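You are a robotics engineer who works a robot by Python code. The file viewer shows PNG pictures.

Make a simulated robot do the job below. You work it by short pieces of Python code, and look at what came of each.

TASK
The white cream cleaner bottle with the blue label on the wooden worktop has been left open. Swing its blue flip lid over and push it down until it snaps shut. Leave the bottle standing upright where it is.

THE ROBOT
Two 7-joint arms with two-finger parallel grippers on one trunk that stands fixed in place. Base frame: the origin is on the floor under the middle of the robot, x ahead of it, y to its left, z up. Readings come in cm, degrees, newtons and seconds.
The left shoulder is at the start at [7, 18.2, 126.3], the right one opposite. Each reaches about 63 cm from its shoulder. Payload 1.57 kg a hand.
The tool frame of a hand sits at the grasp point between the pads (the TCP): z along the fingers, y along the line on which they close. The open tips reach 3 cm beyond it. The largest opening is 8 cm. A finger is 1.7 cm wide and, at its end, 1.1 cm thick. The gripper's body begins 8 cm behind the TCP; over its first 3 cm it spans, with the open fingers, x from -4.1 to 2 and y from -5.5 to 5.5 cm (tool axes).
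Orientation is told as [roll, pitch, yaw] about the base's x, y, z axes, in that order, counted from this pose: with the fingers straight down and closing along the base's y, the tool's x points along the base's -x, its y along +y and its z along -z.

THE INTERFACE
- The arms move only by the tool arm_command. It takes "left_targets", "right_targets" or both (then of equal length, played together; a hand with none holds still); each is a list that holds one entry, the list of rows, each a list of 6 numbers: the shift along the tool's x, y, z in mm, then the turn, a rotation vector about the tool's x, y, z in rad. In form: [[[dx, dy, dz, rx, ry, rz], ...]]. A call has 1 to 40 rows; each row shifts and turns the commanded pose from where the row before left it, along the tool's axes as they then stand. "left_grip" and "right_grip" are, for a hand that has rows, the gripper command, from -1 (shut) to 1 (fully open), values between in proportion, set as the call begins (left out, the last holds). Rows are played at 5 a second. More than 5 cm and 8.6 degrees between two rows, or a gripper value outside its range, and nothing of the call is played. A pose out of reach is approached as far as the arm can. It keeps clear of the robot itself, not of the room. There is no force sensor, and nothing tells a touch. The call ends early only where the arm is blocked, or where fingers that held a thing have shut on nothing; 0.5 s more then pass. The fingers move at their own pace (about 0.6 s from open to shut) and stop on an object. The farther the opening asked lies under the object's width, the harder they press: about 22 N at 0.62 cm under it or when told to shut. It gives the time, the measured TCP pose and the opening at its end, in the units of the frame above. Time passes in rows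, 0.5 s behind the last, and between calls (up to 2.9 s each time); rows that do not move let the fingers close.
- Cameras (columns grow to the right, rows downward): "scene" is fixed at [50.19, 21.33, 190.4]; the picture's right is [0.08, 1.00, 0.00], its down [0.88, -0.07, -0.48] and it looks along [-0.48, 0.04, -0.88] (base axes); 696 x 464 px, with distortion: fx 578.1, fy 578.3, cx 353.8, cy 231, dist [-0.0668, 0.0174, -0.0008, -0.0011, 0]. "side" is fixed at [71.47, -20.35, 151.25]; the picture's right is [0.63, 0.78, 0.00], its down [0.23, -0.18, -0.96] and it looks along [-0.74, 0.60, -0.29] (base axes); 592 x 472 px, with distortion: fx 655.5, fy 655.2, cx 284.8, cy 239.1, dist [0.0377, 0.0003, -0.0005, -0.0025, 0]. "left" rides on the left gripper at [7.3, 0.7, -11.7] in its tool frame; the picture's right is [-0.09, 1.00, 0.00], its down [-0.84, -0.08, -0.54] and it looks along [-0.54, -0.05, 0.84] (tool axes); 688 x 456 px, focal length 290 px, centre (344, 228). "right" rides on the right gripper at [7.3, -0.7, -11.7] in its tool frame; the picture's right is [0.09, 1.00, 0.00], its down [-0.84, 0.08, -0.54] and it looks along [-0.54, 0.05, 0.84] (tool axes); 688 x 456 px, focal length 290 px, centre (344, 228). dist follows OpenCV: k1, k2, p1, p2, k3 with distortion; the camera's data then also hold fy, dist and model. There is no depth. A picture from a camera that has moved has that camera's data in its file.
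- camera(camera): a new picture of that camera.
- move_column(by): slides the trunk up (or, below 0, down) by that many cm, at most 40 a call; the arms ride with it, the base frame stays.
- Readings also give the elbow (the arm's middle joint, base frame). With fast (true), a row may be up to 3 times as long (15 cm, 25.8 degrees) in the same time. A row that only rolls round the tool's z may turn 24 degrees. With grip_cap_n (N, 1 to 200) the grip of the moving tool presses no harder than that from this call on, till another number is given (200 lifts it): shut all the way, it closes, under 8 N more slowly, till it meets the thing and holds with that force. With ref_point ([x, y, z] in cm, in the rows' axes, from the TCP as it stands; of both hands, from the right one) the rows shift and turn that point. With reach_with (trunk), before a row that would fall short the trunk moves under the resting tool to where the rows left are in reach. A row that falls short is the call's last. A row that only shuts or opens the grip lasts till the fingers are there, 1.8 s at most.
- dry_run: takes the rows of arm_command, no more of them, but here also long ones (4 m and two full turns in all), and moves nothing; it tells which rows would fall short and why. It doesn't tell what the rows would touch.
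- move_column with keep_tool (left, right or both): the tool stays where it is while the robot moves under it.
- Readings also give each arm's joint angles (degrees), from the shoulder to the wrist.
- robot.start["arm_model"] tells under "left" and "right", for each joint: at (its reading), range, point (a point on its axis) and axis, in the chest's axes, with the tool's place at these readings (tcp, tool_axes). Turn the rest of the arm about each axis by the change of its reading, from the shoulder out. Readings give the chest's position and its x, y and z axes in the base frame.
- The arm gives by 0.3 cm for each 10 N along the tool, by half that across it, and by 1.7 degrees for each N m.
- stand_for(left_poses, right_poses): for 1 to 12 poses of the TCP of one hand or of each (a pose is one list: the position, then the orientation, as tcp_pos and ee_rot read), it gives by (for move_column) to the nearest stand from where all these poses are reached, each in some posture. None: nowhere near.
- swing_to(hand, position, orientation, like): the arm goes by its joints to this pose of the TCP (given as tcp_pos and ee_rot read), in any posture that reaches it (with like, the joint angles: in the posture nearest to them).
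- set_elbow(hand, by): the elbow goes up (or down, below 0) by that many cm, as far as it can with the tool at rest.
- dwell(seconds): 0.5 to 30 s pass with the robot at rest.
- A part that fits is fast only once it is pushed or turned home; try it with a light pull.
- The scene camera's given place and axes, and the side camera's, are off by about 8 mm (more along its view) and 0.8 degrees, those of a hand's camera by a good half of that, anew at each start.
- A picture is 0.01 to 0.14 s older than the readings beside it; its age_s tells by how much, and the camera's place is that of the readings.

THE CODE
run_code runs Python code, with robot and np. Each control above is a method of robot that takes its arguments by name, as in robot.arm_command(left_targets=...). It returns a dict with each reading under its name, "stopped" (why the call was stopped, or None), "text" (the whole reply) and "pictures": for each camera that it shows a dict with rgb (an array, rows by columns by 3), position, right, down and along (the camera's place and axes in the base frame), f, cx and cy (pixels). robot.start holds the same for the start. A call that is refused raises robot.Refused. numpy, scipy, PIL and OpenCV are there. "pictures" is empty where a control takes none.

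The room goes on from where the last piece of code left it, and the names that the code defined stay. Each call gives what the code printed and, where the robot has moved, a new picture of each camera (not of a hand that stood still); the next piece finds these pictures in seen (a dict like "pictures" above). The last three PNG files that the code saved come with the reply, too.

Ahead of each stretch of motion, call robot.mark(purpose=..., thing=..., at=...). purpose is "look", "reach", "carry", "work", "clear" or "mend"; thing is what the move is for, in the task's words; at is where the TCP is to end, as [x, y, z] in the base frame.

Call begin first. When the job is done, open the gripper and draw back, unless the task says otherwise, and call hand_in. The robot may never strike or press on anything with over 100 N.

Request:
begin()

```text
The code runs in /workdir/runs/start0.
time_s: 0.0
left_tcp_pos: [15.97, 23.0, 129.15]
left_ee_rot: [-0.1, -0.1, 0.0]
left_opening: 8.01
left_joint angles: [22.1, 126.3, 35.7, 117.1, -25.1, 114.2, -132.2]
left_elbow: [3.54, 34.89, 140.0]
right_tcp_pos: [22.88, 0.74, 133.98]
right_ee_rot: [0.0, 0.1, 0.0]
right_opening: 8.0
right_joint angles: [147.0, 1.3, -82.8, 65.6, -36.5, 115.2, -98.9]
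right_elbow: [18.92, -16.48, 144.67]
trunk travel left (down, up): [-90.0, 4.0]
chest position: [0.18, 0.12, 126.35]
chest axes: [[1.0, 0.0, -0.001], [0.0, 1.0, -0.0015], [0.001, 0.0015, 1.0]]
at 0 s; pictures: scene, right, left, side
```

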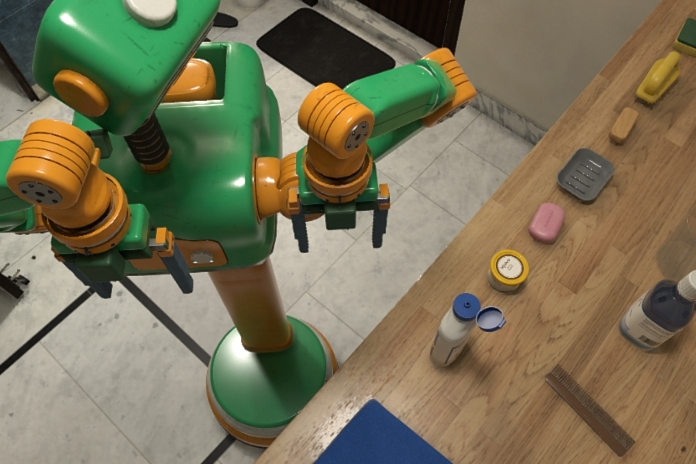

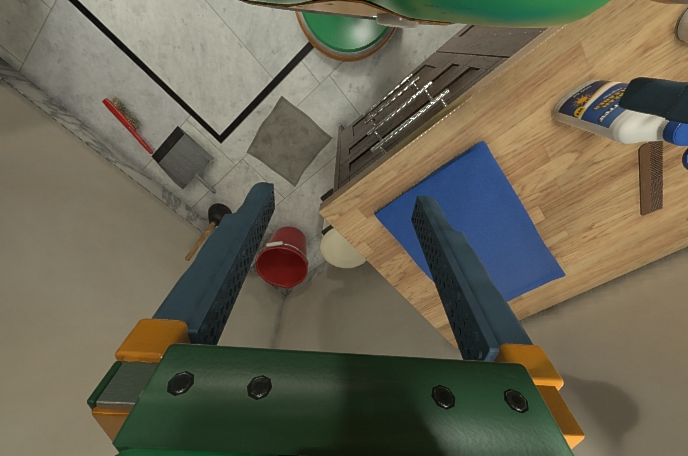

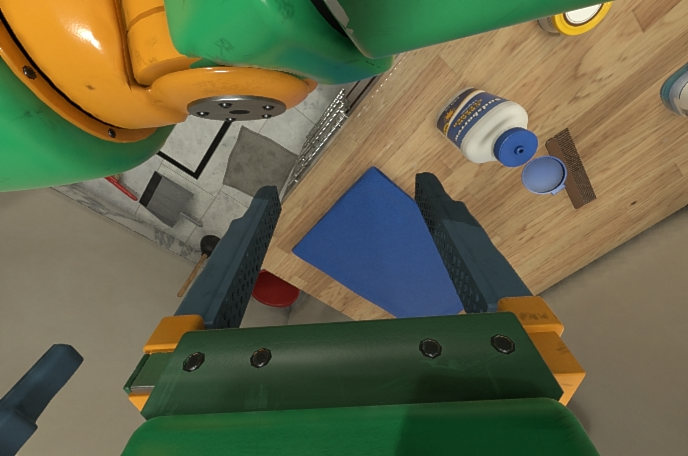

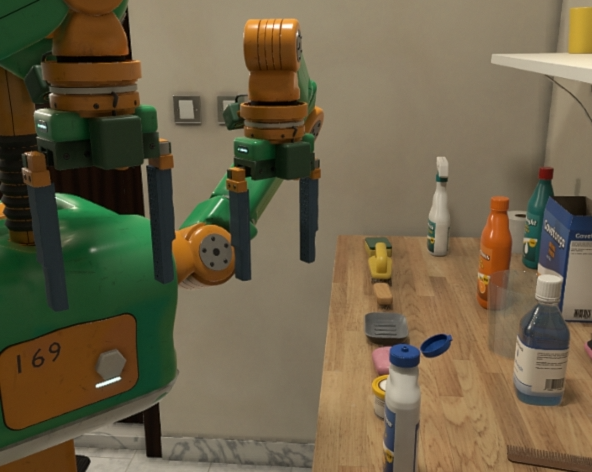

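```python
import cv2
from PIL import Image
S=robot.start
print(S.keys())
for k,p in S['pictures'].items():
    print(k,{a:b for a,b in p.items() if a!='rgb'})
print(S['arm_model'])
def crop(p,box,name,s=6):
    im=Image.fromarray(p['rgb']).crop(box)
    im=im.resize((im.width*s,im.height*s),Image.BICUBIC); im.save(name)
P=S['pictures']
crop(P['scene'],(410,270,530,380),'a.png',8)
crop(P['side'],(360,320,480,472),'b.png',7)
crop(P['left'],(425,75,605,215),'c.png',6)
```

```text
dict_keys(['stopped', 'text', 'time_s', 'left_tcp_pos', 'left_ee_rot', 'left_opening', 'left_joint angles', 'left_elbow', 'right_tcp_pos', 'right_ee_rot', 'right_opening', 'right_joint angles', 'right_elbow', 'trunk travel left (down, up)', 'chest position', 'chest axes', 'pictures', 'arm_model'])
scene {'position': array([ 50.19,  21.33, 190.4 ]), 'right': array([0.0785, 0.9969, 0.    ]), 'down': array([ 0.8757, -0.0689, -0.4779]), 'along': array([-0.4765,  0.0375, -0.8784]), 'f': 578.1, 'cx': 353.8, 'cy': 231.0, 'fy': 578.3, 'dist': array([-0.0668,  0.0174, -0.0008, -0.0011,  0.    ]), 'model': 'radial', 'age_s': 0.101}
right {'position': array([ 15.62,   0.33, 145.67]), 'right': array([-0.091 ,  0.9959, -0.0011]), 'down': array([0.8375, 0.0771, 0.5411]), 'along': array([ 0.5389,  0.0483, -0.841 ]), 'f': 289.6, 'cx': 344.0, 'cy': 228.0, 'age_s': 0.036}
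left {'position': array([  8.74,  23.72, 140.85]), 'right': array([ 0.0905,  0.9959, -0.0014]), 'down': array([ 0.8366, -0.0752,  0.5427]), 'along': array([ 0.5403, -0.0504, -0.84  ]), 'f': 289.6, 'cx': 344.0, 'cy': 228.0, 'age_s': 0.044}
side {'position': array([ 71.47, -20.35, 151.25]), 'right': array([0.6307, 0.776 , 0.    ]), 'down': array([ 0.2267, -0.1843, -0.9564]), 'along': array([-0.7422,  0.6032, -0.2922]), 'f': 655.5, 'cx': 284.8, 'cy': 239.1, 'fy': 655.2, 'dist': array([ 0.0377,  0.0003, -0.0005, -0.0025,  0.    ]), 'model': 'radial', 'age_s': 0.07}
{'left': {'at': [22.08, 126.3, 35.72, 117.1, -25.13, 114.18, -132.24], 'range': [[-66.0, 170.0], [-23.0, 147.0], [-147.0, 147.0], [2.0, 144.0], [-164.0, 164.0], [-115.0, 115.0], [-172.0, 172.0]], 'point': [[6.88, 12.8, 0.01], [6.88, 18.02, 0.01], [5.42, 23.29, 3.61], [3.29, 34.83, 13.67], [7.39, 31.72, 18.17], [15.8, 22.46, 23.78], [15.8, 22.47, 18.28]], 'axis': [[0.0, -1.0, -0.0015], [0.9263, -0.0005, 0.3768], [0.2231, -0.8052, -0.5495], [0.7874, 0.4811, -0.3853], [-0.6132, 0.6754, -0.4096], [0.7397, 0.6729, 0.0022], [-0.0017, -0.0015, 1.0]], 'slides': [False, False, False, False, False, False, False], 'tcp': [15.83, 22.49, 2.78], 'tool_axes': [[-1.0, -0.0008, -0.0017], [-0.0008, 1.0, 0.0015], [0.0017, 0.0015, -1.0]]}, 'right': {'at': [146.96, 1.3, -82.75, 65.61, -36.51, 115.15, -98.87], 'range': [[-66.0, 170.0], [-23.0, 147.0], [-147.0, 147.0], [2.0, 144.0], [-164.0, 164.0], [-115.0, 115.0], [-172.0, 172.0]], 'point': [[6.88, -13.16, -0.03], [6.88, -18.39, -0.04], [10.44, -18.54, 5.45], [18.55, -16.69, 18.47], [20.65, -11.89, 22.86], [22.56, 0.35, 28.72], [22.57, 0.37, 23.22]], 'axis': [[0.0, -1.0, -0.0015], [0.8388, 0.0008, -0.5444], [0.5443, -0.0239, 0.8386], [-0.8337, -0.1269, 0.5375], [0.1395, 0.8932, 0.4274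], [-0.988, 0.1546, -0.0006], [0.001, 0.0025, -1.0]], 'slides': [False, False, False, False, False, False, False], 'tcp': [22.58, 0.41, 7.72], 'tool_axes': [[-1.0, 0.0004, -0.001], [0.0004, 1.0, 0.0025], [0.001, 0.0025, -1.0]]}}
at 0 s; pictures: a.png, b.png, c.png
```

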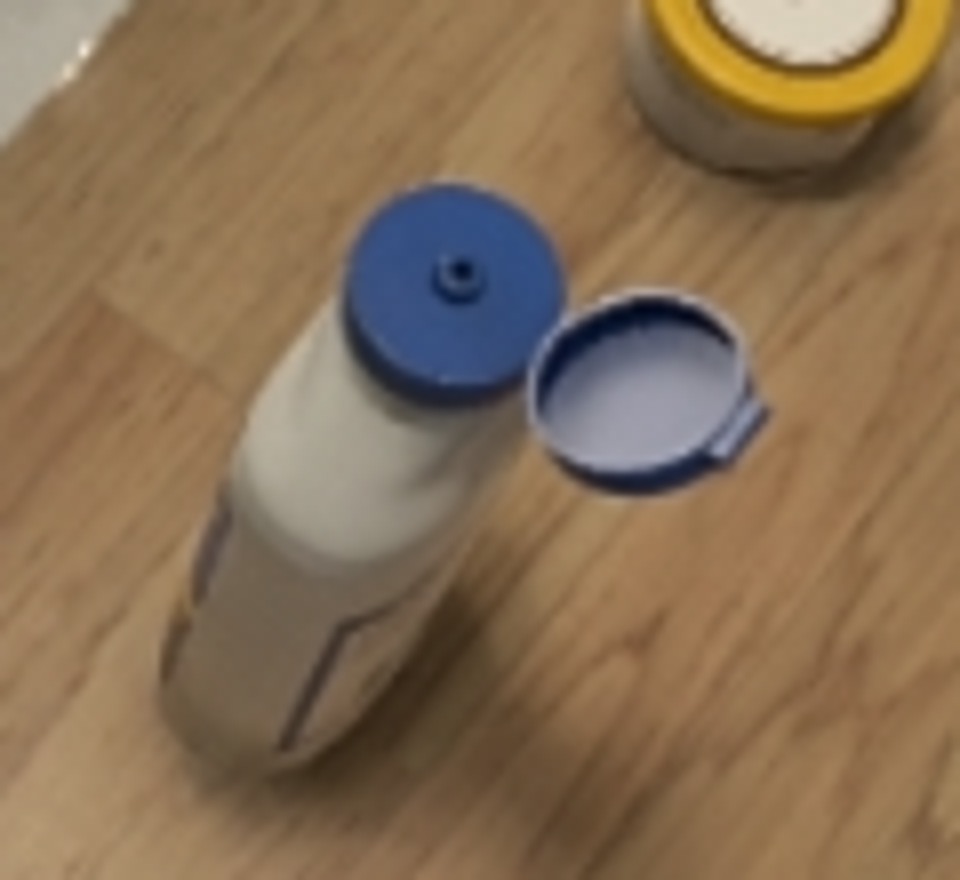

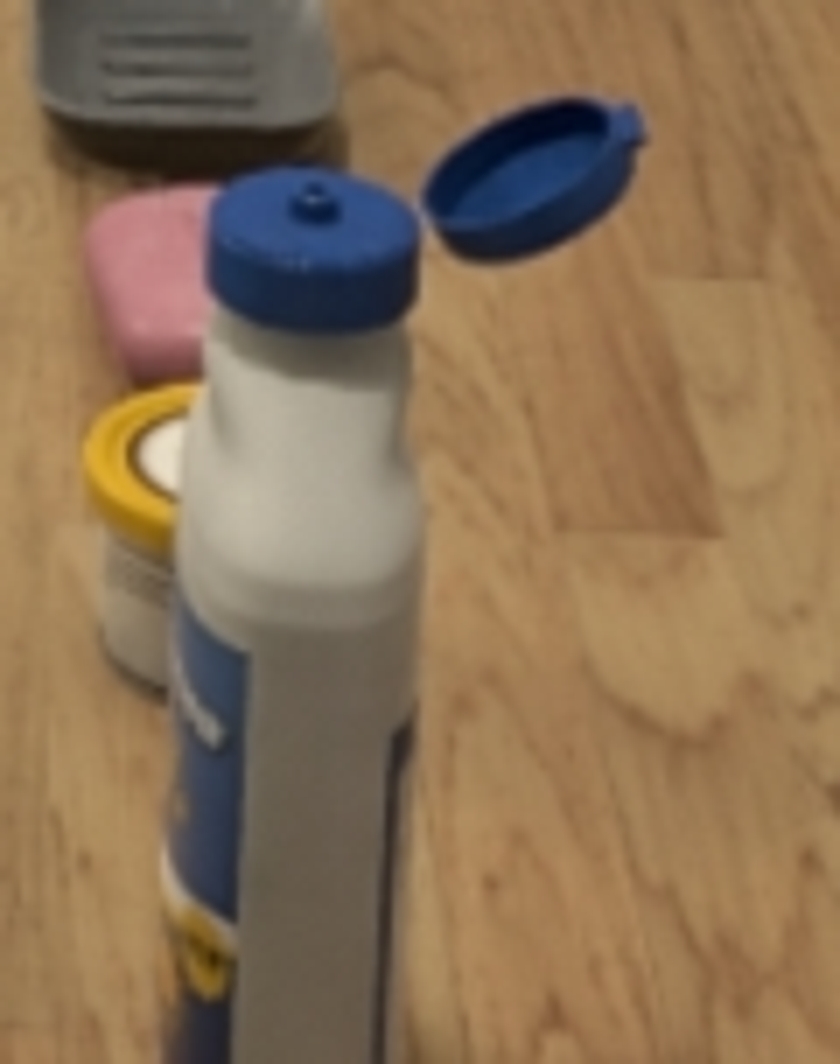

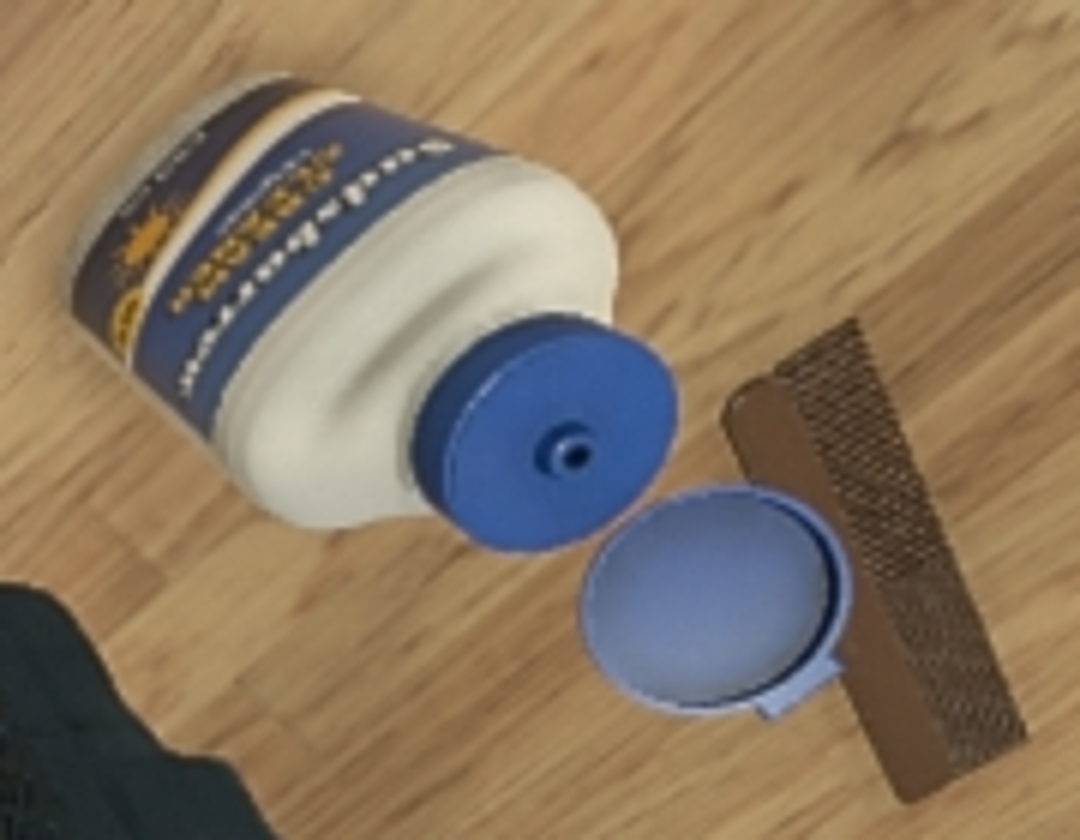

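```python
from scipy.spatial.transform import Rotation as Rot
from scipy.optimize import least_squares
def Kof(p): return np.array([[p['f'],0,p['cx']],[0,p.get('fy',p['f']),p['cy']],[0,0,1.]])
def Rof(p):
    M=np.array([p['right'],p['down'],p['along']]).T
    u,s,v=np.linalg.svd(M); return u@v
def ray(p,uv):
    d=p.get('dist',np.zeros(5))
    n=cv2.undistortPoints(np.array([[uv]],float),Kof(p),np.array(d,float))[0,0]
    v=Rof(p)@np.array([n[0],n[1],1]); return np.array(p['position'],float),v/np.linalg.norm(v)
def proj(p,X):
    X=np.atleast_2d(X).astype(float)
    Xc=(X-p['position'])@Rof(p)
    uv,_=cv2.projectPoints(Xc,np.zeros(3),np.zeros(3),Kof(p),np.array(p.get('dist',np.zeros(5)),float))
    return uv[:,0]
def tri(obs):
    A=np.zeros((3,3));b=np.zeros(3)
    for p,uv in obs:
        o,v=ray(p,uv);M=np.eye(3)-np.outer(v,v);A+=M;b+=M@o
    X=np.linalg.solve(A,b)
    return X,[np.round(proj(p,X)[0]-uv,1) for p,uv in obs]
def sc(x,y):return np.array([410+x/8-.5,270+y/8-.5])
def sd(x,y):return np.array([360+x/7-.5,320+y/7-.5])
def lf(x,y):return np.array([425+x/6-.5,75+y/6-.5])
print(tri([(P['scene'],sc(461,270)),(P['side'],sd(314,192)),(P['left'],lf(576,456))]))
print(tri([(P['scene'],sc(742,432)),(P['side'],sd(630,120)),(P['left'],lf(802,692))]))
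print(tri([(P['scene'],sc(461,270)),(P['side'],sd(314,192))]))
crop(P['scene'],(40,190,400,310),'a.png',4)
crop(P['side'],(20,140,340,320),'b.png',4)
crop(P['right'],(540,60,688,230),'c.png',6)
```

```text
(array([ 20.34884732,  40.7420035 , 111.97629914]), [array([ 3.4, -3.5]), array([-4.3,  4. ]), array([-0.4,  6.9])])
(array([ 24.38304145,  44.76515179, 113.62424862]), [array([ 3.4, -3.6]), array([-4.3,  4.9]), array([0.3, 6.9])])
(array([ 21.49072219,  39.91704377, 113.30511585]), [array([0.8, 0.9]), array([-1.3, -0.4])])
at 0 s; pictures: a.png, b.png, c.png
```

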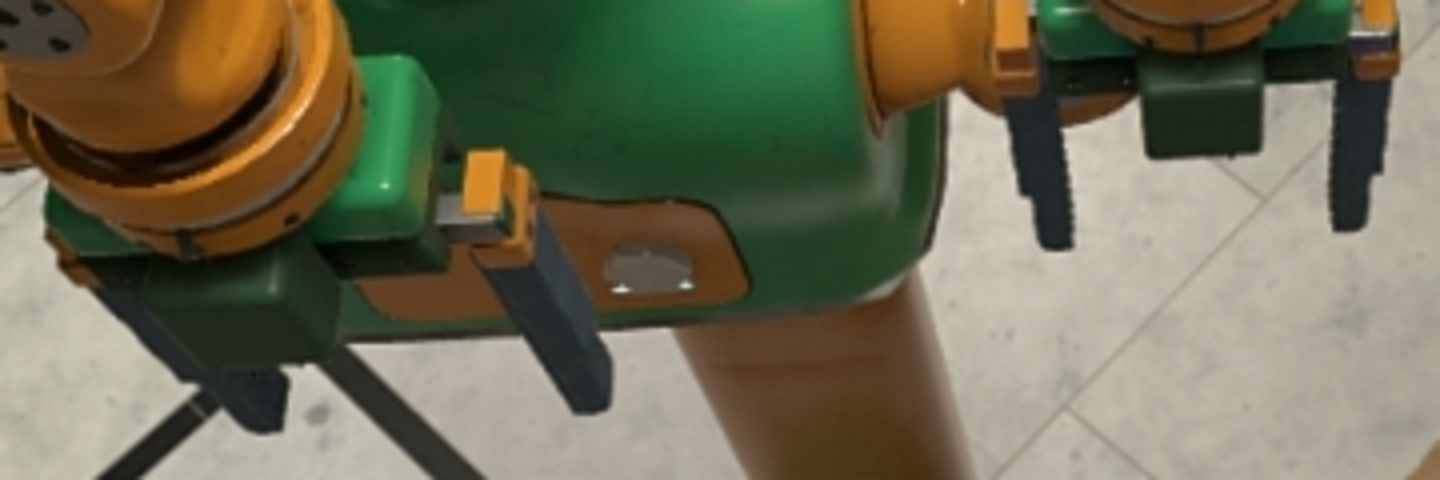

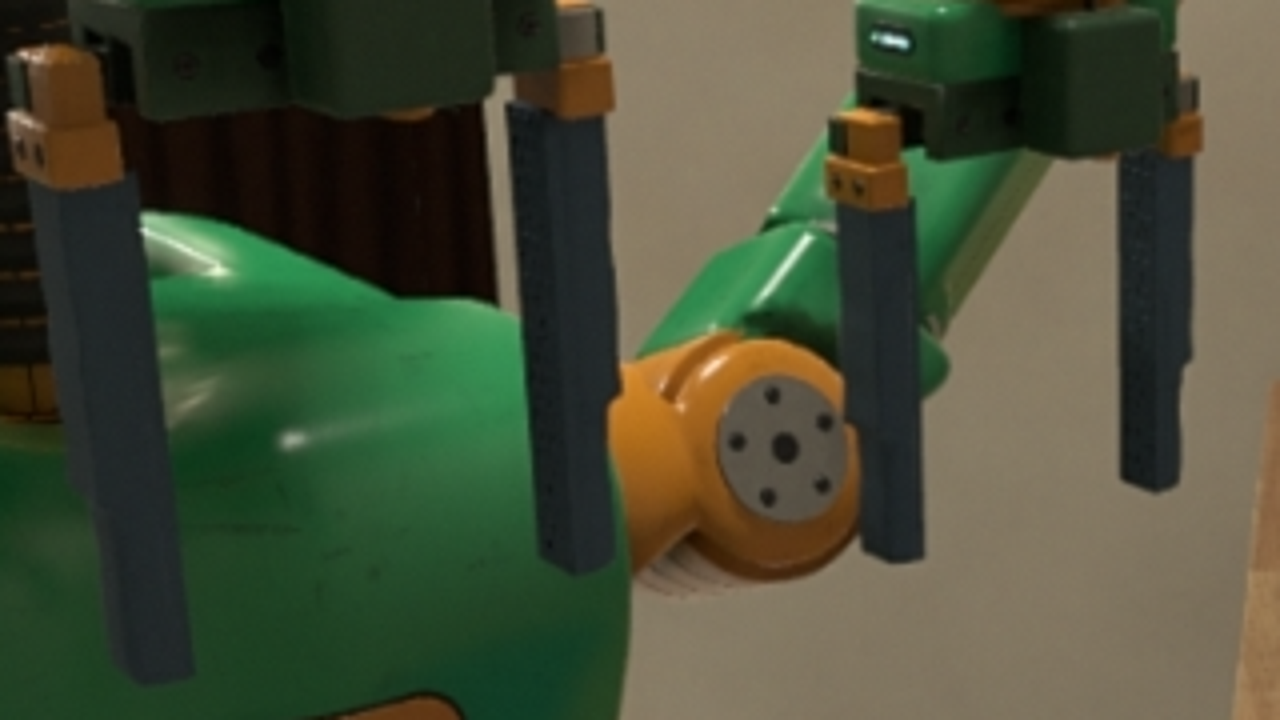

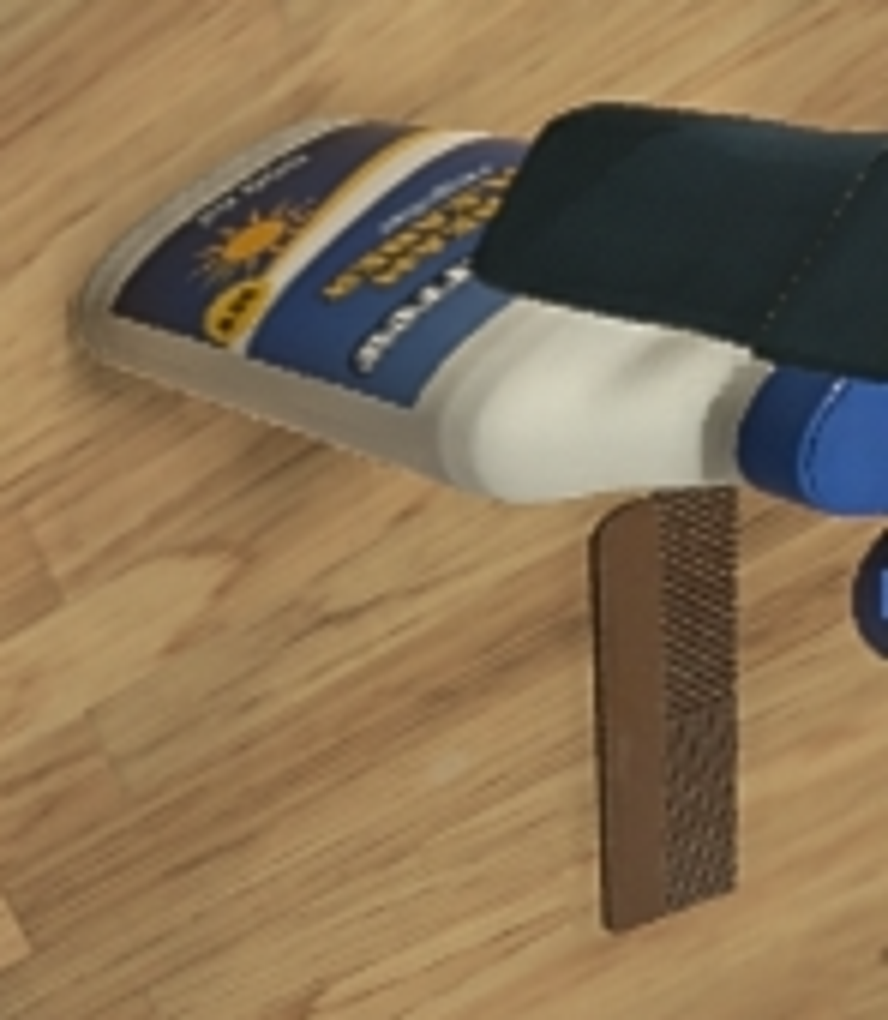

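```python
from PIL import ImageDraw
R0=np.diag([-1.,1,-1])
def Rtool(rpy): return Rot.from_euler('xyz',rpy,degrees=True).as_matrix()@R0
def rpyof(R): return Rot.from_matrix(R@R0.T).as_euler('xyz',degrees=True)
def fingerpts(r,h):
    R=Rtool(r[h+'_ee_rot']);t=np.array(r[h+'_tcp_pos']);o=r[h+'_opening']/2
    out=[]
    for s in(-1,1):
        out.append(np.array([t+R@np.array([x,s*y,3]) for x,y in[(-.85,o),(.85,o),(.85,o+1.1),(-.85,o+1.1)]]))
    return out
def over(p,box,polys,s=8,gamma=1):
    a=(255*(p['rgb']/255.)**gamma).astype(np.uint8)
    im=Image.fromarray(a).crop(box);im=im.resize((im.width*s,im.height*s),Image.BICUBIC)
    d=ImageDraw.Draw(im)
    for q in polys:
        uv=(proj(p,q)+.5-np.array(box[:2]))*s
        d.line([tuple(x) for x in uv]+[tuple(uv[0])],fill=(255,0,0))
    return im
def sheet(ims,name,n=2):
    w=max(i.width for i in ims);h=max(i.height for i in ims)
    o=Image.new('RGB',(w*n,h*((len(ims)+n-1)//n)))
    for k,i in enumerate(ims):o.paste(i,((k%n)*w,(k//n)*h))
    o.save(name)
F=fingerpts(S,'right')+fingerpts(S,'left')
for cam,nm in(('scene','a.png'),('side','b.png')):
    ims=[]
    for f in F:
        c=proj(P[cam],f).mean(0).round().astype(int);print(cam,c-20)
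        ims.append(over(P[cam],(c[0]-20,c[1]-20,c[0]+20,c[1]+20),[f],12,.6))
    sheet(ims,nm)
ims=[]
for cam,f in(('right',F[0]),('right',F[1]),('left',F[2]),('left',F[3]),('right',F[2]),('left',F[1])):
    c=proj(P[cam],f).mean(0).round().astype(int);print(cam,c-25)
    ims.append(over(P[cam],(c[0]-25,c[1]-25,c[0]+25,c[1]+25),[f],8,.6))
sheet(ims,'c.png')
```

```text
scene [ 92 266]
scene [172 261]
scene [289 219]
scene [362 214]
side [ 38 287]
side [142 261]
side [220 258]
side [283 241]
right [233 163]
right [394 176]
left [239 176]
left [400 163]
right [618  56]
left [ 26 338]
at 0 s; pictures: a.png, b.png, c.png
```

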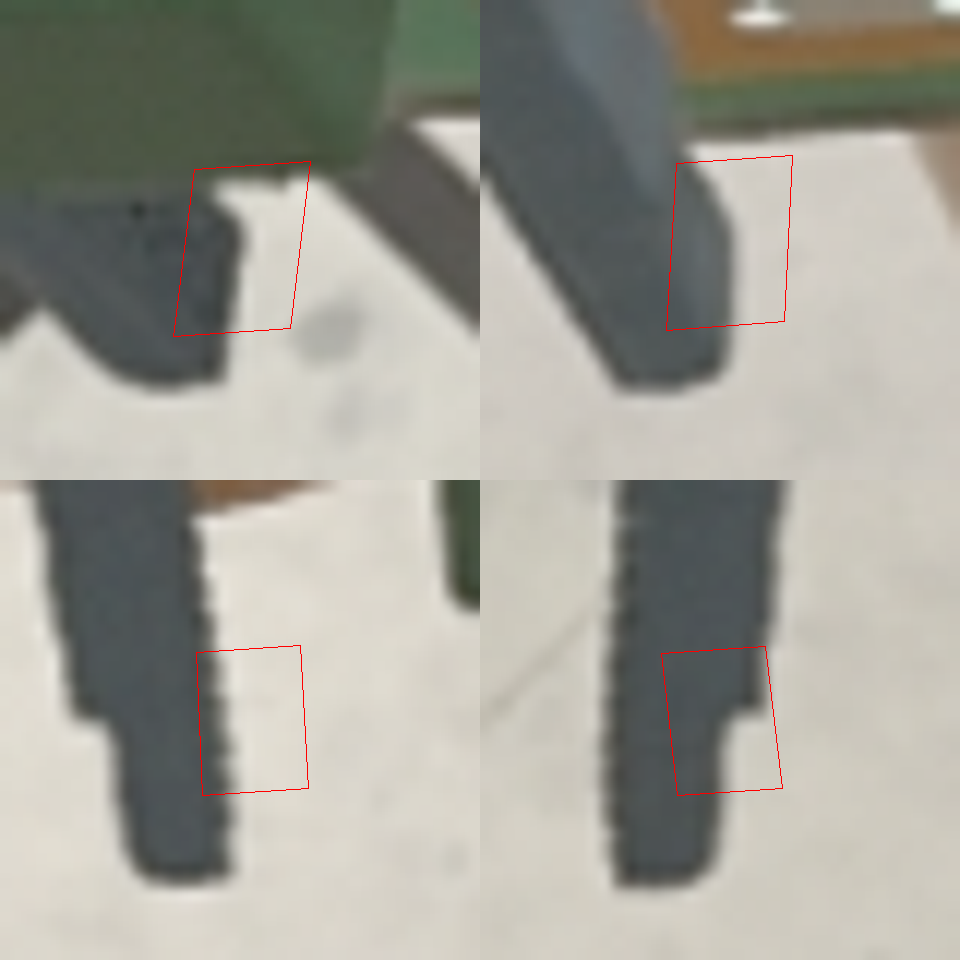

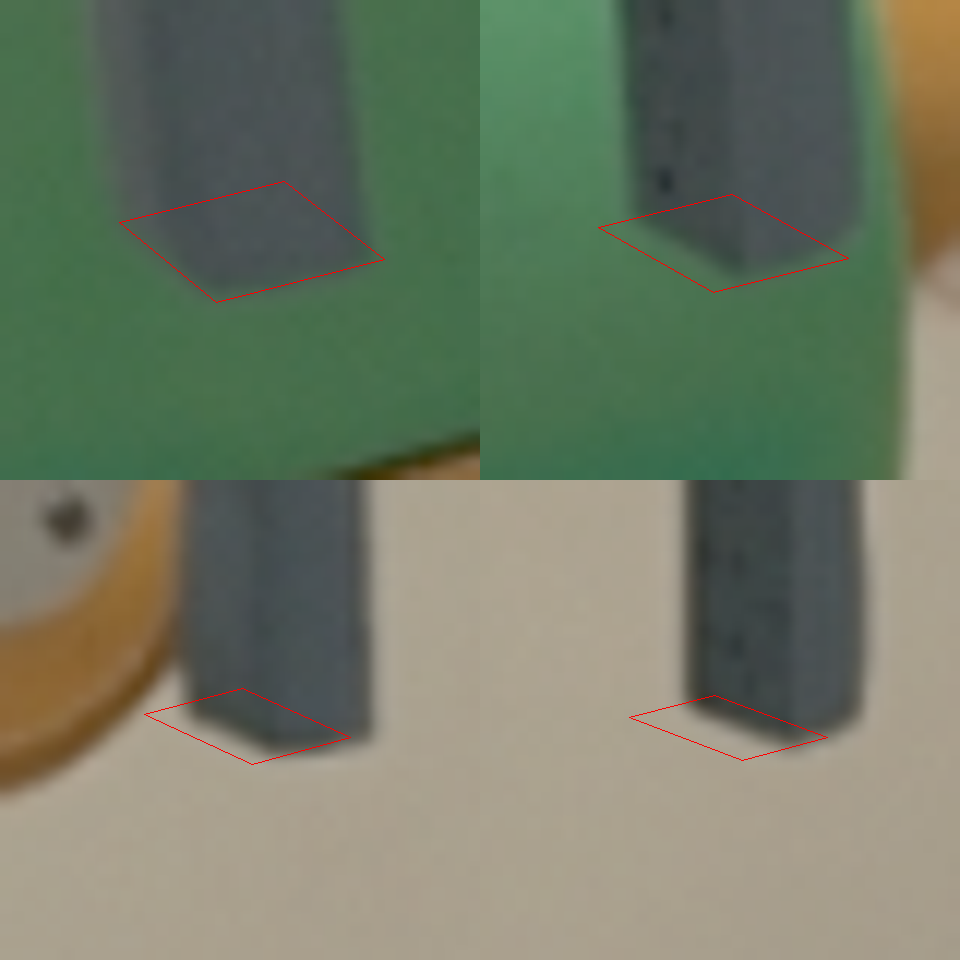

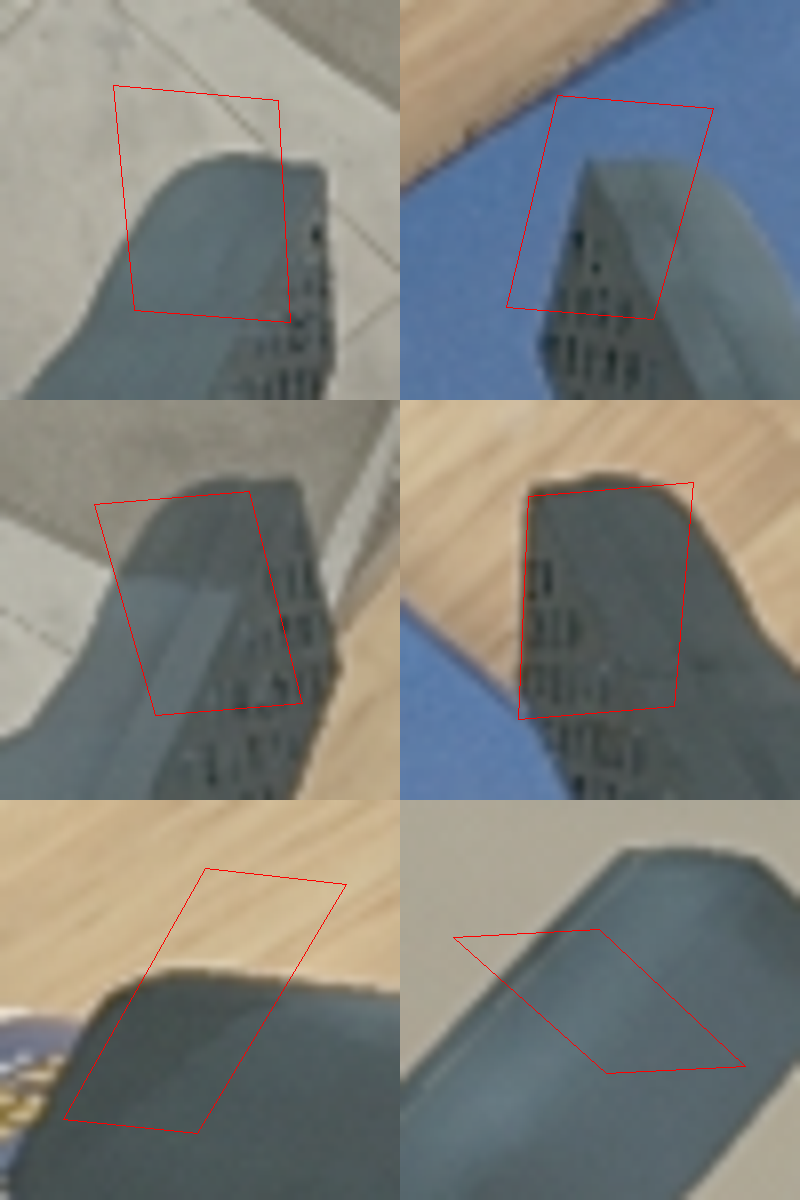

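```python
def tile(p,c,h=16,s=10,label=''):
    box=(c[0]-h,c[1]-h,c[0]+h,c[1]+h)
    im=over(p,box,[],s,.8);d=ImageDraw.Draw(im);d.text((2,2),f'{label} {box[:2]}',fill=(255,255,0));return im
L=[('scene',(373,400)),('left',(373,167)),('right',(484,141)),('left',(293,250)),
   ('right',(375,214)),('scene',(552,371)),('left',(557,136)),('right',(652,145)),
   ('scene',(629,448)),('left',(586,203)),('right',(652,211)),('side',(512,456)),
   ('scene',(510,266)),('left',(585,16)),('side',(385,388)),('side',(576,456))]
sheet([tile(P[c],u,label=c) for c,u in L],'a.png',4)
crop(P['scene'],(300,200,696,464),'b.png',3)
crop(P['side'],(300,140,592,472),'c.png',3)
```

```text
at 0 s; pictures: a.png, b.png, c.png
```

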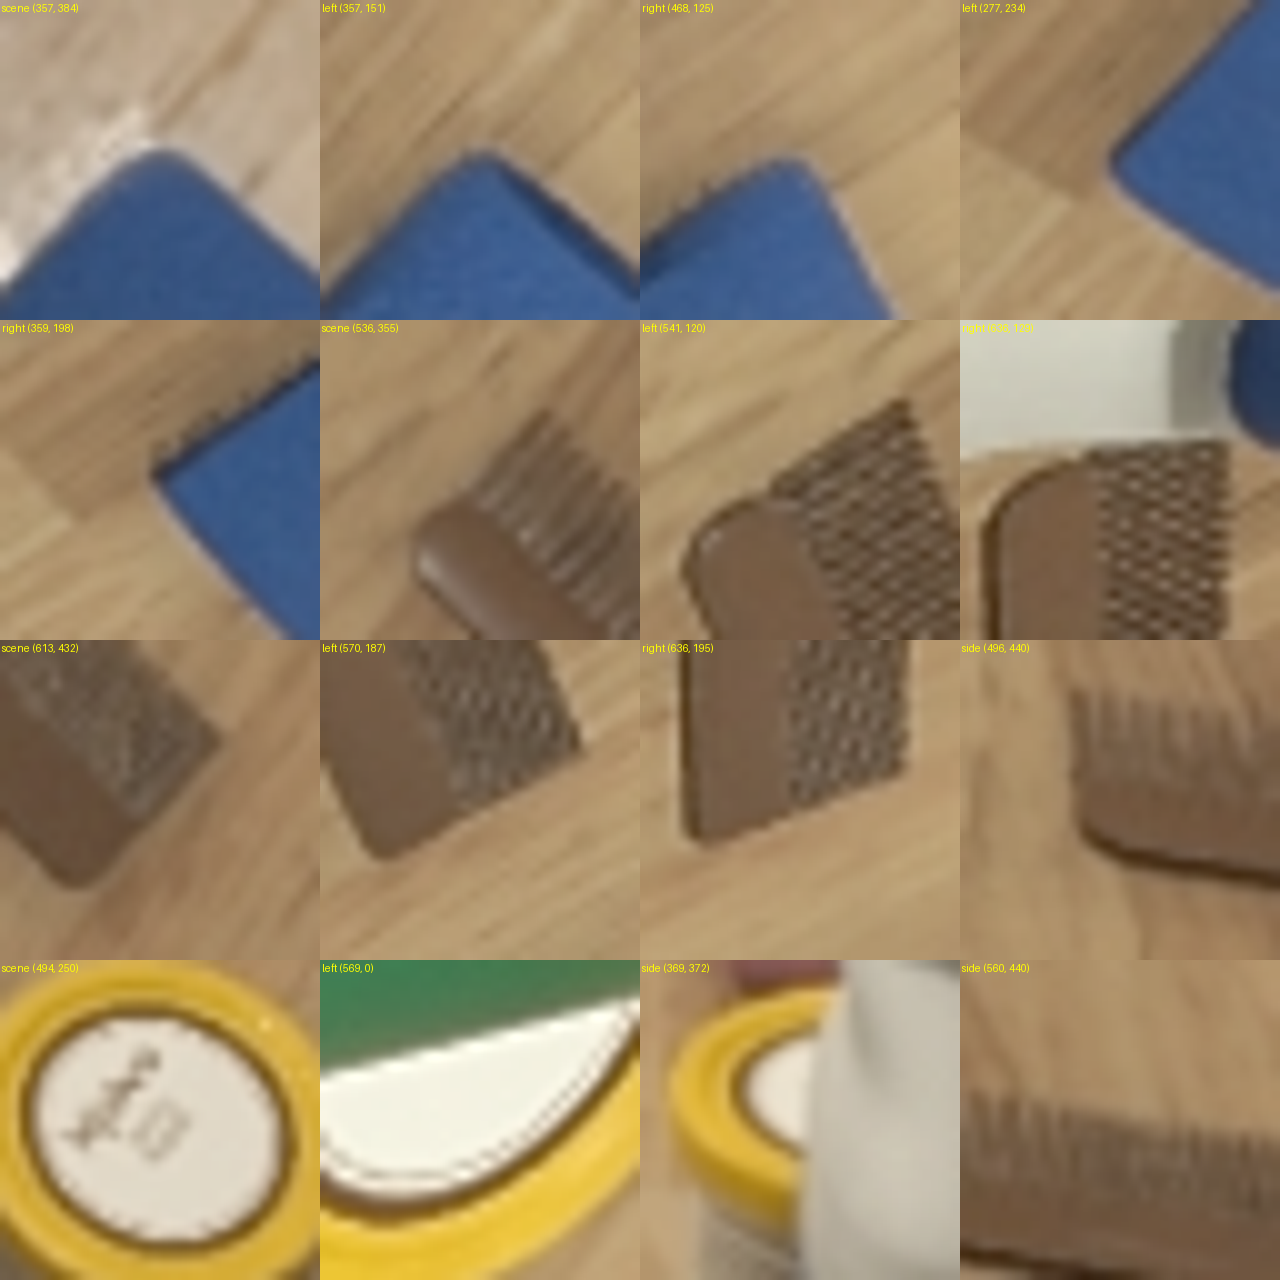

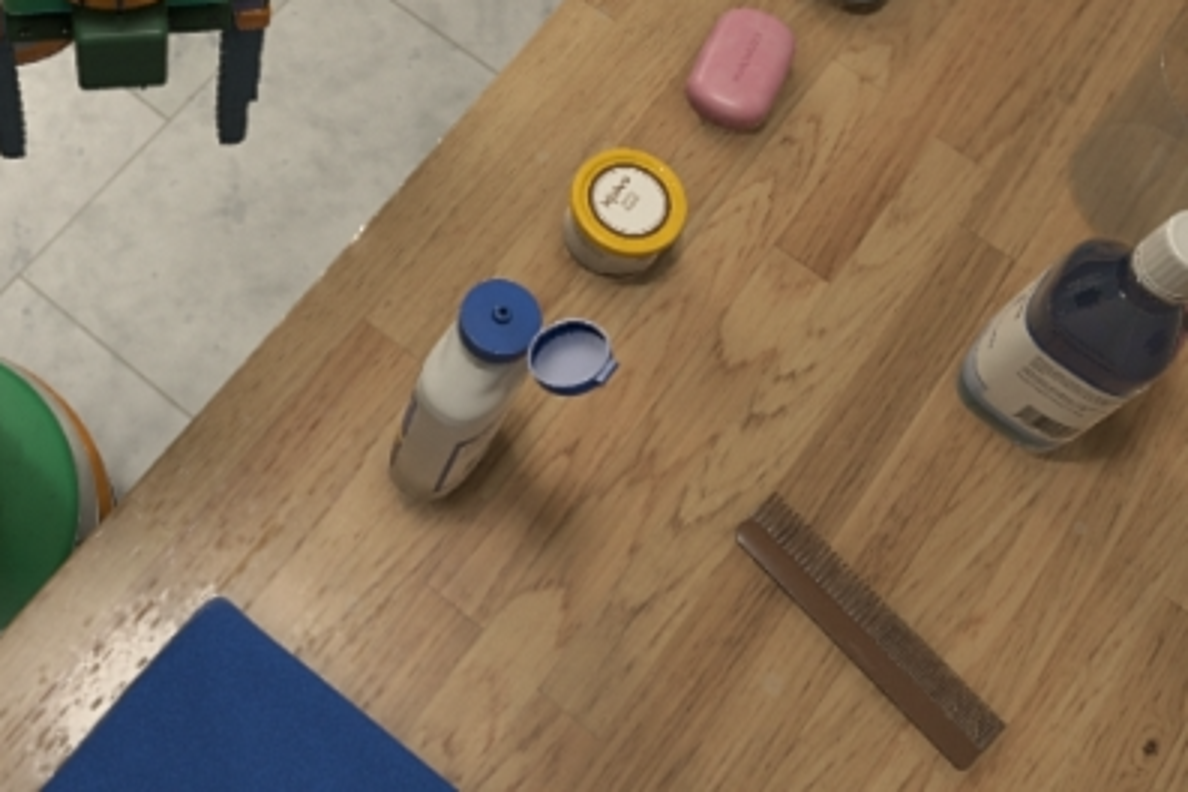

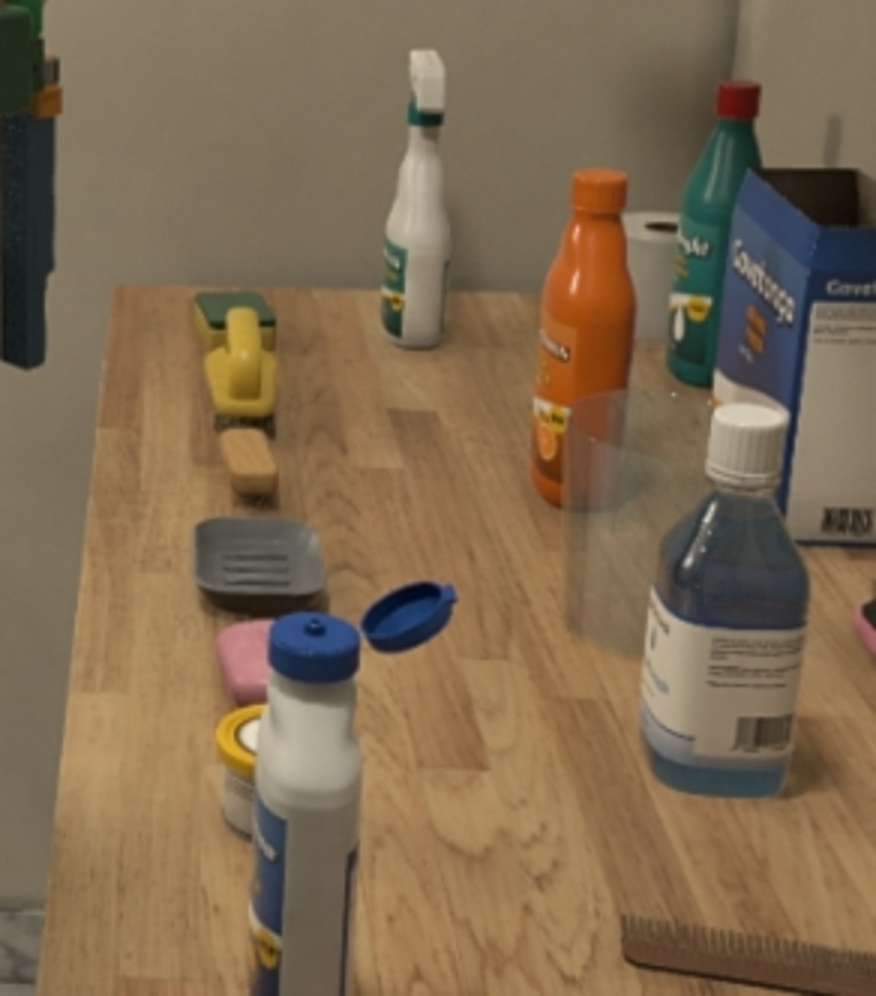

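```python
def T(o,xy,s,w): return np.array([o[0]+(xy[0]%w)/s-.5,o[1]+(xy[1]%w)/s-.5])
def toolpt(r,h,v): return np.array(r[h+'_tcp_pos'])+Rtool(r[h+'_ee_rot'])@np.array(v,float)
W=.75
known=[('scene',toolpt(S,'right',[-W,-4,3]),T((92,266),(224,381),12,480)),
('scene',toolpt(S,'right',[W,-4,3]),T((92,266),(245,226),12,480)),
('scene',toolpt(S,'right',[-W,4,3]),T((172,261),(617,393),12,480)),
('scene',toolpt(S,'left',[-W,-4,3]),T((289,219),(235,881),12,480)),
('scene',toolpt(S,'left',[-W,4,3]),T((362,214),(614,888),12,480)),
('side',toolpt(S,'right',[-W,-4,3]),T((38,287),(374,266),12,480)),
('side',toolpt(S,'right',[-W,4,3]),T((142,261),(746,276),12,480)),
('side',toolpt(S,'right',[W,4,3]),T((142,261),(636,217),12,480)),
('side',toolpt(S,'left',[-W,-4,3]),T((220,258),(373,740),12,480)),
('side',toolpt(S,'left',[-W,4,3]),T((283,241),(792,748),12,480)),
('side',toolpt(S,'left',[W,4,3]),T((283,241),(688,708),12,480)),
('right',toolpt(S,'right',[W,-4,3]),T((233,163),(326,166),8,400)),
('right',toolpt(S,'right',[-W,-4,3]),T((233,163),(335,365),8,400)),
('right',toolpt(S,'right',[W,4,3]),T((394,176),(587,157),8,400)),
('right',toolpt(S,'right',[-W,4,3]),T((394,176),(538,350),8,400)),
('left',toolpt(S,'left',[W,-4,3]),T((239,176),(297,480),8,400)),
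('left',toolpt(S,'left',[-W,-4,3]),T((239,176),(342,668),8,400)),
('left',toolpt(S,'left',[W,4,3]),T((400,163),(530,485),8,400)),
('left',toolpt(S,'left',[-W,4,3]),T((400,163),(519,688),8,400)),
('left',toolpt(S,'right',[W,4,3]),T((26,338),(624,850),8,400)),
]
t=lambda o,xy:T(o,xy,10,320)
b3=lambda x,y:np.array([300+x/3-.5,200+y/3-.5]); c3=lambda x,y:np.array([300+x/3-.5,140+y/3-.5])
rt=lambda x,y:np.array([540+x/6-.5,60+y/6-.5])
feat={'noz':[('scene',sc(461,270)),('side',sd(314,192)),('left',lf(576,456))],
'tab':[('scene',sc(745,434)),('side',sd(630,120)),('left',lf(802,692))],
'mat1':[('scene',t((357,384),(163,150))),('left',t((357,151),(483,152))),('right',t((468,125),(795,158)))],
'mat2':[('left',t((277,234),(1108,163))),('right',t((359,198),(150,475)))],
'comb1':[('scene',t((536,355),(545,408))),('left',t((541,120),(907,397))),('side',t((496,440),(1070,690)))],
'comb2':[('scene',t((613,432),(222,742))),('left',t((570,187),(584,750))),('right',t((636,195),(906,770)))],
'comb3':[('scene',t((613,432),(76,890))),('left',t((570,187),(382,860))),('right',t((636,195),(697,845)))],
'plank':[('scene',b3(829,281)),('side',sd(722,537))],
'labcorner':[('left',lf(210,443)),('right',rt(413,408)),('side',sd(252,655))],
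'mw':[('scene',b3(1040,420)),('side',c3(762,735))],
}
cams=['scene','side','left','right'];names=list(feat)
def corr(p,x):
    q=dict(p);R=Rot.from_rotvec(x[3:]).as_matrix()@Rof(p)
    q['position']=p['position']+x[:3];q['right'],q['down'],q['along']=R.T;return q
X0=np.array([tri([(P[c],u) for c,u in feat[n]])[0] for n in names])
def res(x):
    C={c:corr(P[c],x[6*i:6*i+6]) for i,c in enumerate(cams)};r=[]
    for i,c in enumerate(cams):
        k=1 if i<2 else .6
        r+=list(x[6*i:6*i+3]/(.7*k))+list(x[6*i+3:6*i+6]/np.radians(.6*k))
    for c,X,u in known:r+=list((proj(C[c],X)[0]-u)/(1 if c in('scene','side') else 2))
    for n,X in zip(names,x[24:].reshape(-1,3)):
        for c,u in feat[n]:r+=list((proj(C[c],X)[0]-u)/(.6 if n!='mw' else 2))
    return np.array(r)
sol=least_squares(res,np.r_[np.zeros(24),X0.ravel()],loss='soft_l1')
np.set_printoptions(precision=2,suppress=True,linewidth=150)
for i,c in enumerate(cams):print(c,sol.x[6*i:6*i+3],np.degrees(sol.x[6*i+3:6*i+6]))
cov=np.linalg.inv(sol.jac.T@sol.jac);sg=np.sqrt(np.diag(cov))
for n,X,s in zip(names,sol.x[24:].reshape(-1,3),sg[24:].reshape(-1,3)):print(n,X,s)
print(res(sol.x)[24:])
C={c:corr(P[c],sol.x[6*i:6*i+6]) for i,c in enumerate(cams)}
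```

```text
scene [-0.21  0.61  0.33] [0.3  0.42 0.47]
side [-0.21  0.55 -0.37] [-0.44  0.42  0.41]
left [-0.33 -0.26  0.94] [ 0.34 -0.2   0.08]
right [-0.38 -0.33  0.16] [ 0.16  0.27 -0.01]
noz [ 19.72  41.08 112.1 ] [0.12 0.16 0.17]
tab [ 23.8   45.11 113.82] [0.12 0.17 0.17]
mat1 [27.94 27.18 91.8 ] [0.18 0.19 0.36]
mat2 [44.87  9.11 92.38] [0.35 0.18 0.52]
comb1 [24.22 60.36 91.4 ] [0.21 0.37 0.36]
comb2 [38.48 70.32 91.5 ] [0.23 0.46 0.44]
comb3 [40.61 67.15 91.5 ] [0.22 0.43 0.43]
plank [11.23 67.01 91.28] [0.3  0.49 0.46]
labcorner [ 21.67  37.6  104.48] [0.14 0.17 0.21]
mw [22.54 75.47 95.48] [0.48 0.8  0.75]
[ 0.2   0.2   0.13  0.84 -1.41  0.06  1.23 -1.37  0.24 -0.75  1.76 -0.65 -1.05  0.65 -0.3   0.86  1.39 -1.13 -0.52 -0.26 -0.17 -0.07  0.13  0.36
  0.08 -0.21 -0.67  0.28 -0.42 -0.46  0.89  0.03  0.68 -0.56 -0.61  0.35 -0.46 -0.69 -0.61  0.55  0.37  0.16 -0.06 -0.24 -0.27 -0.11 -0.47 -0.07
  0.5  -0.11  0.04 -0.17 -0.1   0.13  0.08  0.23  0.08 -0.34 -0.14 -0.34  0.09  0.36 -0.28  0.08  0.23 -0.03  0.06  0.04  0.03 -0.38  0.46  0.11
 -0.74  0.13 -0.04  0.08 -0.09 -0.14  0.14  0.1   0.11  0.14 -0.16 -0.03 -0.04  0.63  0.73 -0.24 -0.33  0.72  0.27  0.39 -0.45 -0.05]
at 0 s; pictures: none, as the robot has not moved
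```

```python
c0=np.array([19.72,41.08,0]);az=np.radians(44.6)
U=np.array([np.cos(az),np.sin(az),0]);V=np.array([-np.sin(az),np.cos(az),0]);Z=np.array([0,0,1.])
th=np.linspace(0,2*np.pi,40,endpoint=False)
def circ(c,a,b,r,r2=None):return c+np.outer(np.cos(th),a)*r+np.outer(np.sin(th),b)*(r2 or r)
def model(ang,rc=2.0,zt=111.65,zb=110.3,hu=2.12,hz=111.75,tl=.75,body=True):
    H=c0+hu*U+hz*Z;a=np.radians(ang)
    d=-U*np.cos(a)+Z*np.sin(a);n=Z*np.cos(a)+U*np.sin(a)
    m=[circ(c0+zt*Z,U,V,rc),circ(c0+zb*Z,U,V,rc),circ(H+d*hu,d,V,rc),circ(H+d*hu+n*tl,d,V,rc)]
    if body:m+=[circ(c0+105*Z,U,V,2.3,4.2),circ(c0+91.3*Z,U,V,2.3,4.2)]
    return m
m=model(152)
over(C['scene'],(410,270,530,380),m,8).save('a.png')
over(C['side'],(370,320,470,430),m,10).save('b.png')
over(C['left'],(425,75,605,215),m,6).save('c.png')
```

```text
at 0 s; pictures: a.png, b.png, c.png
```

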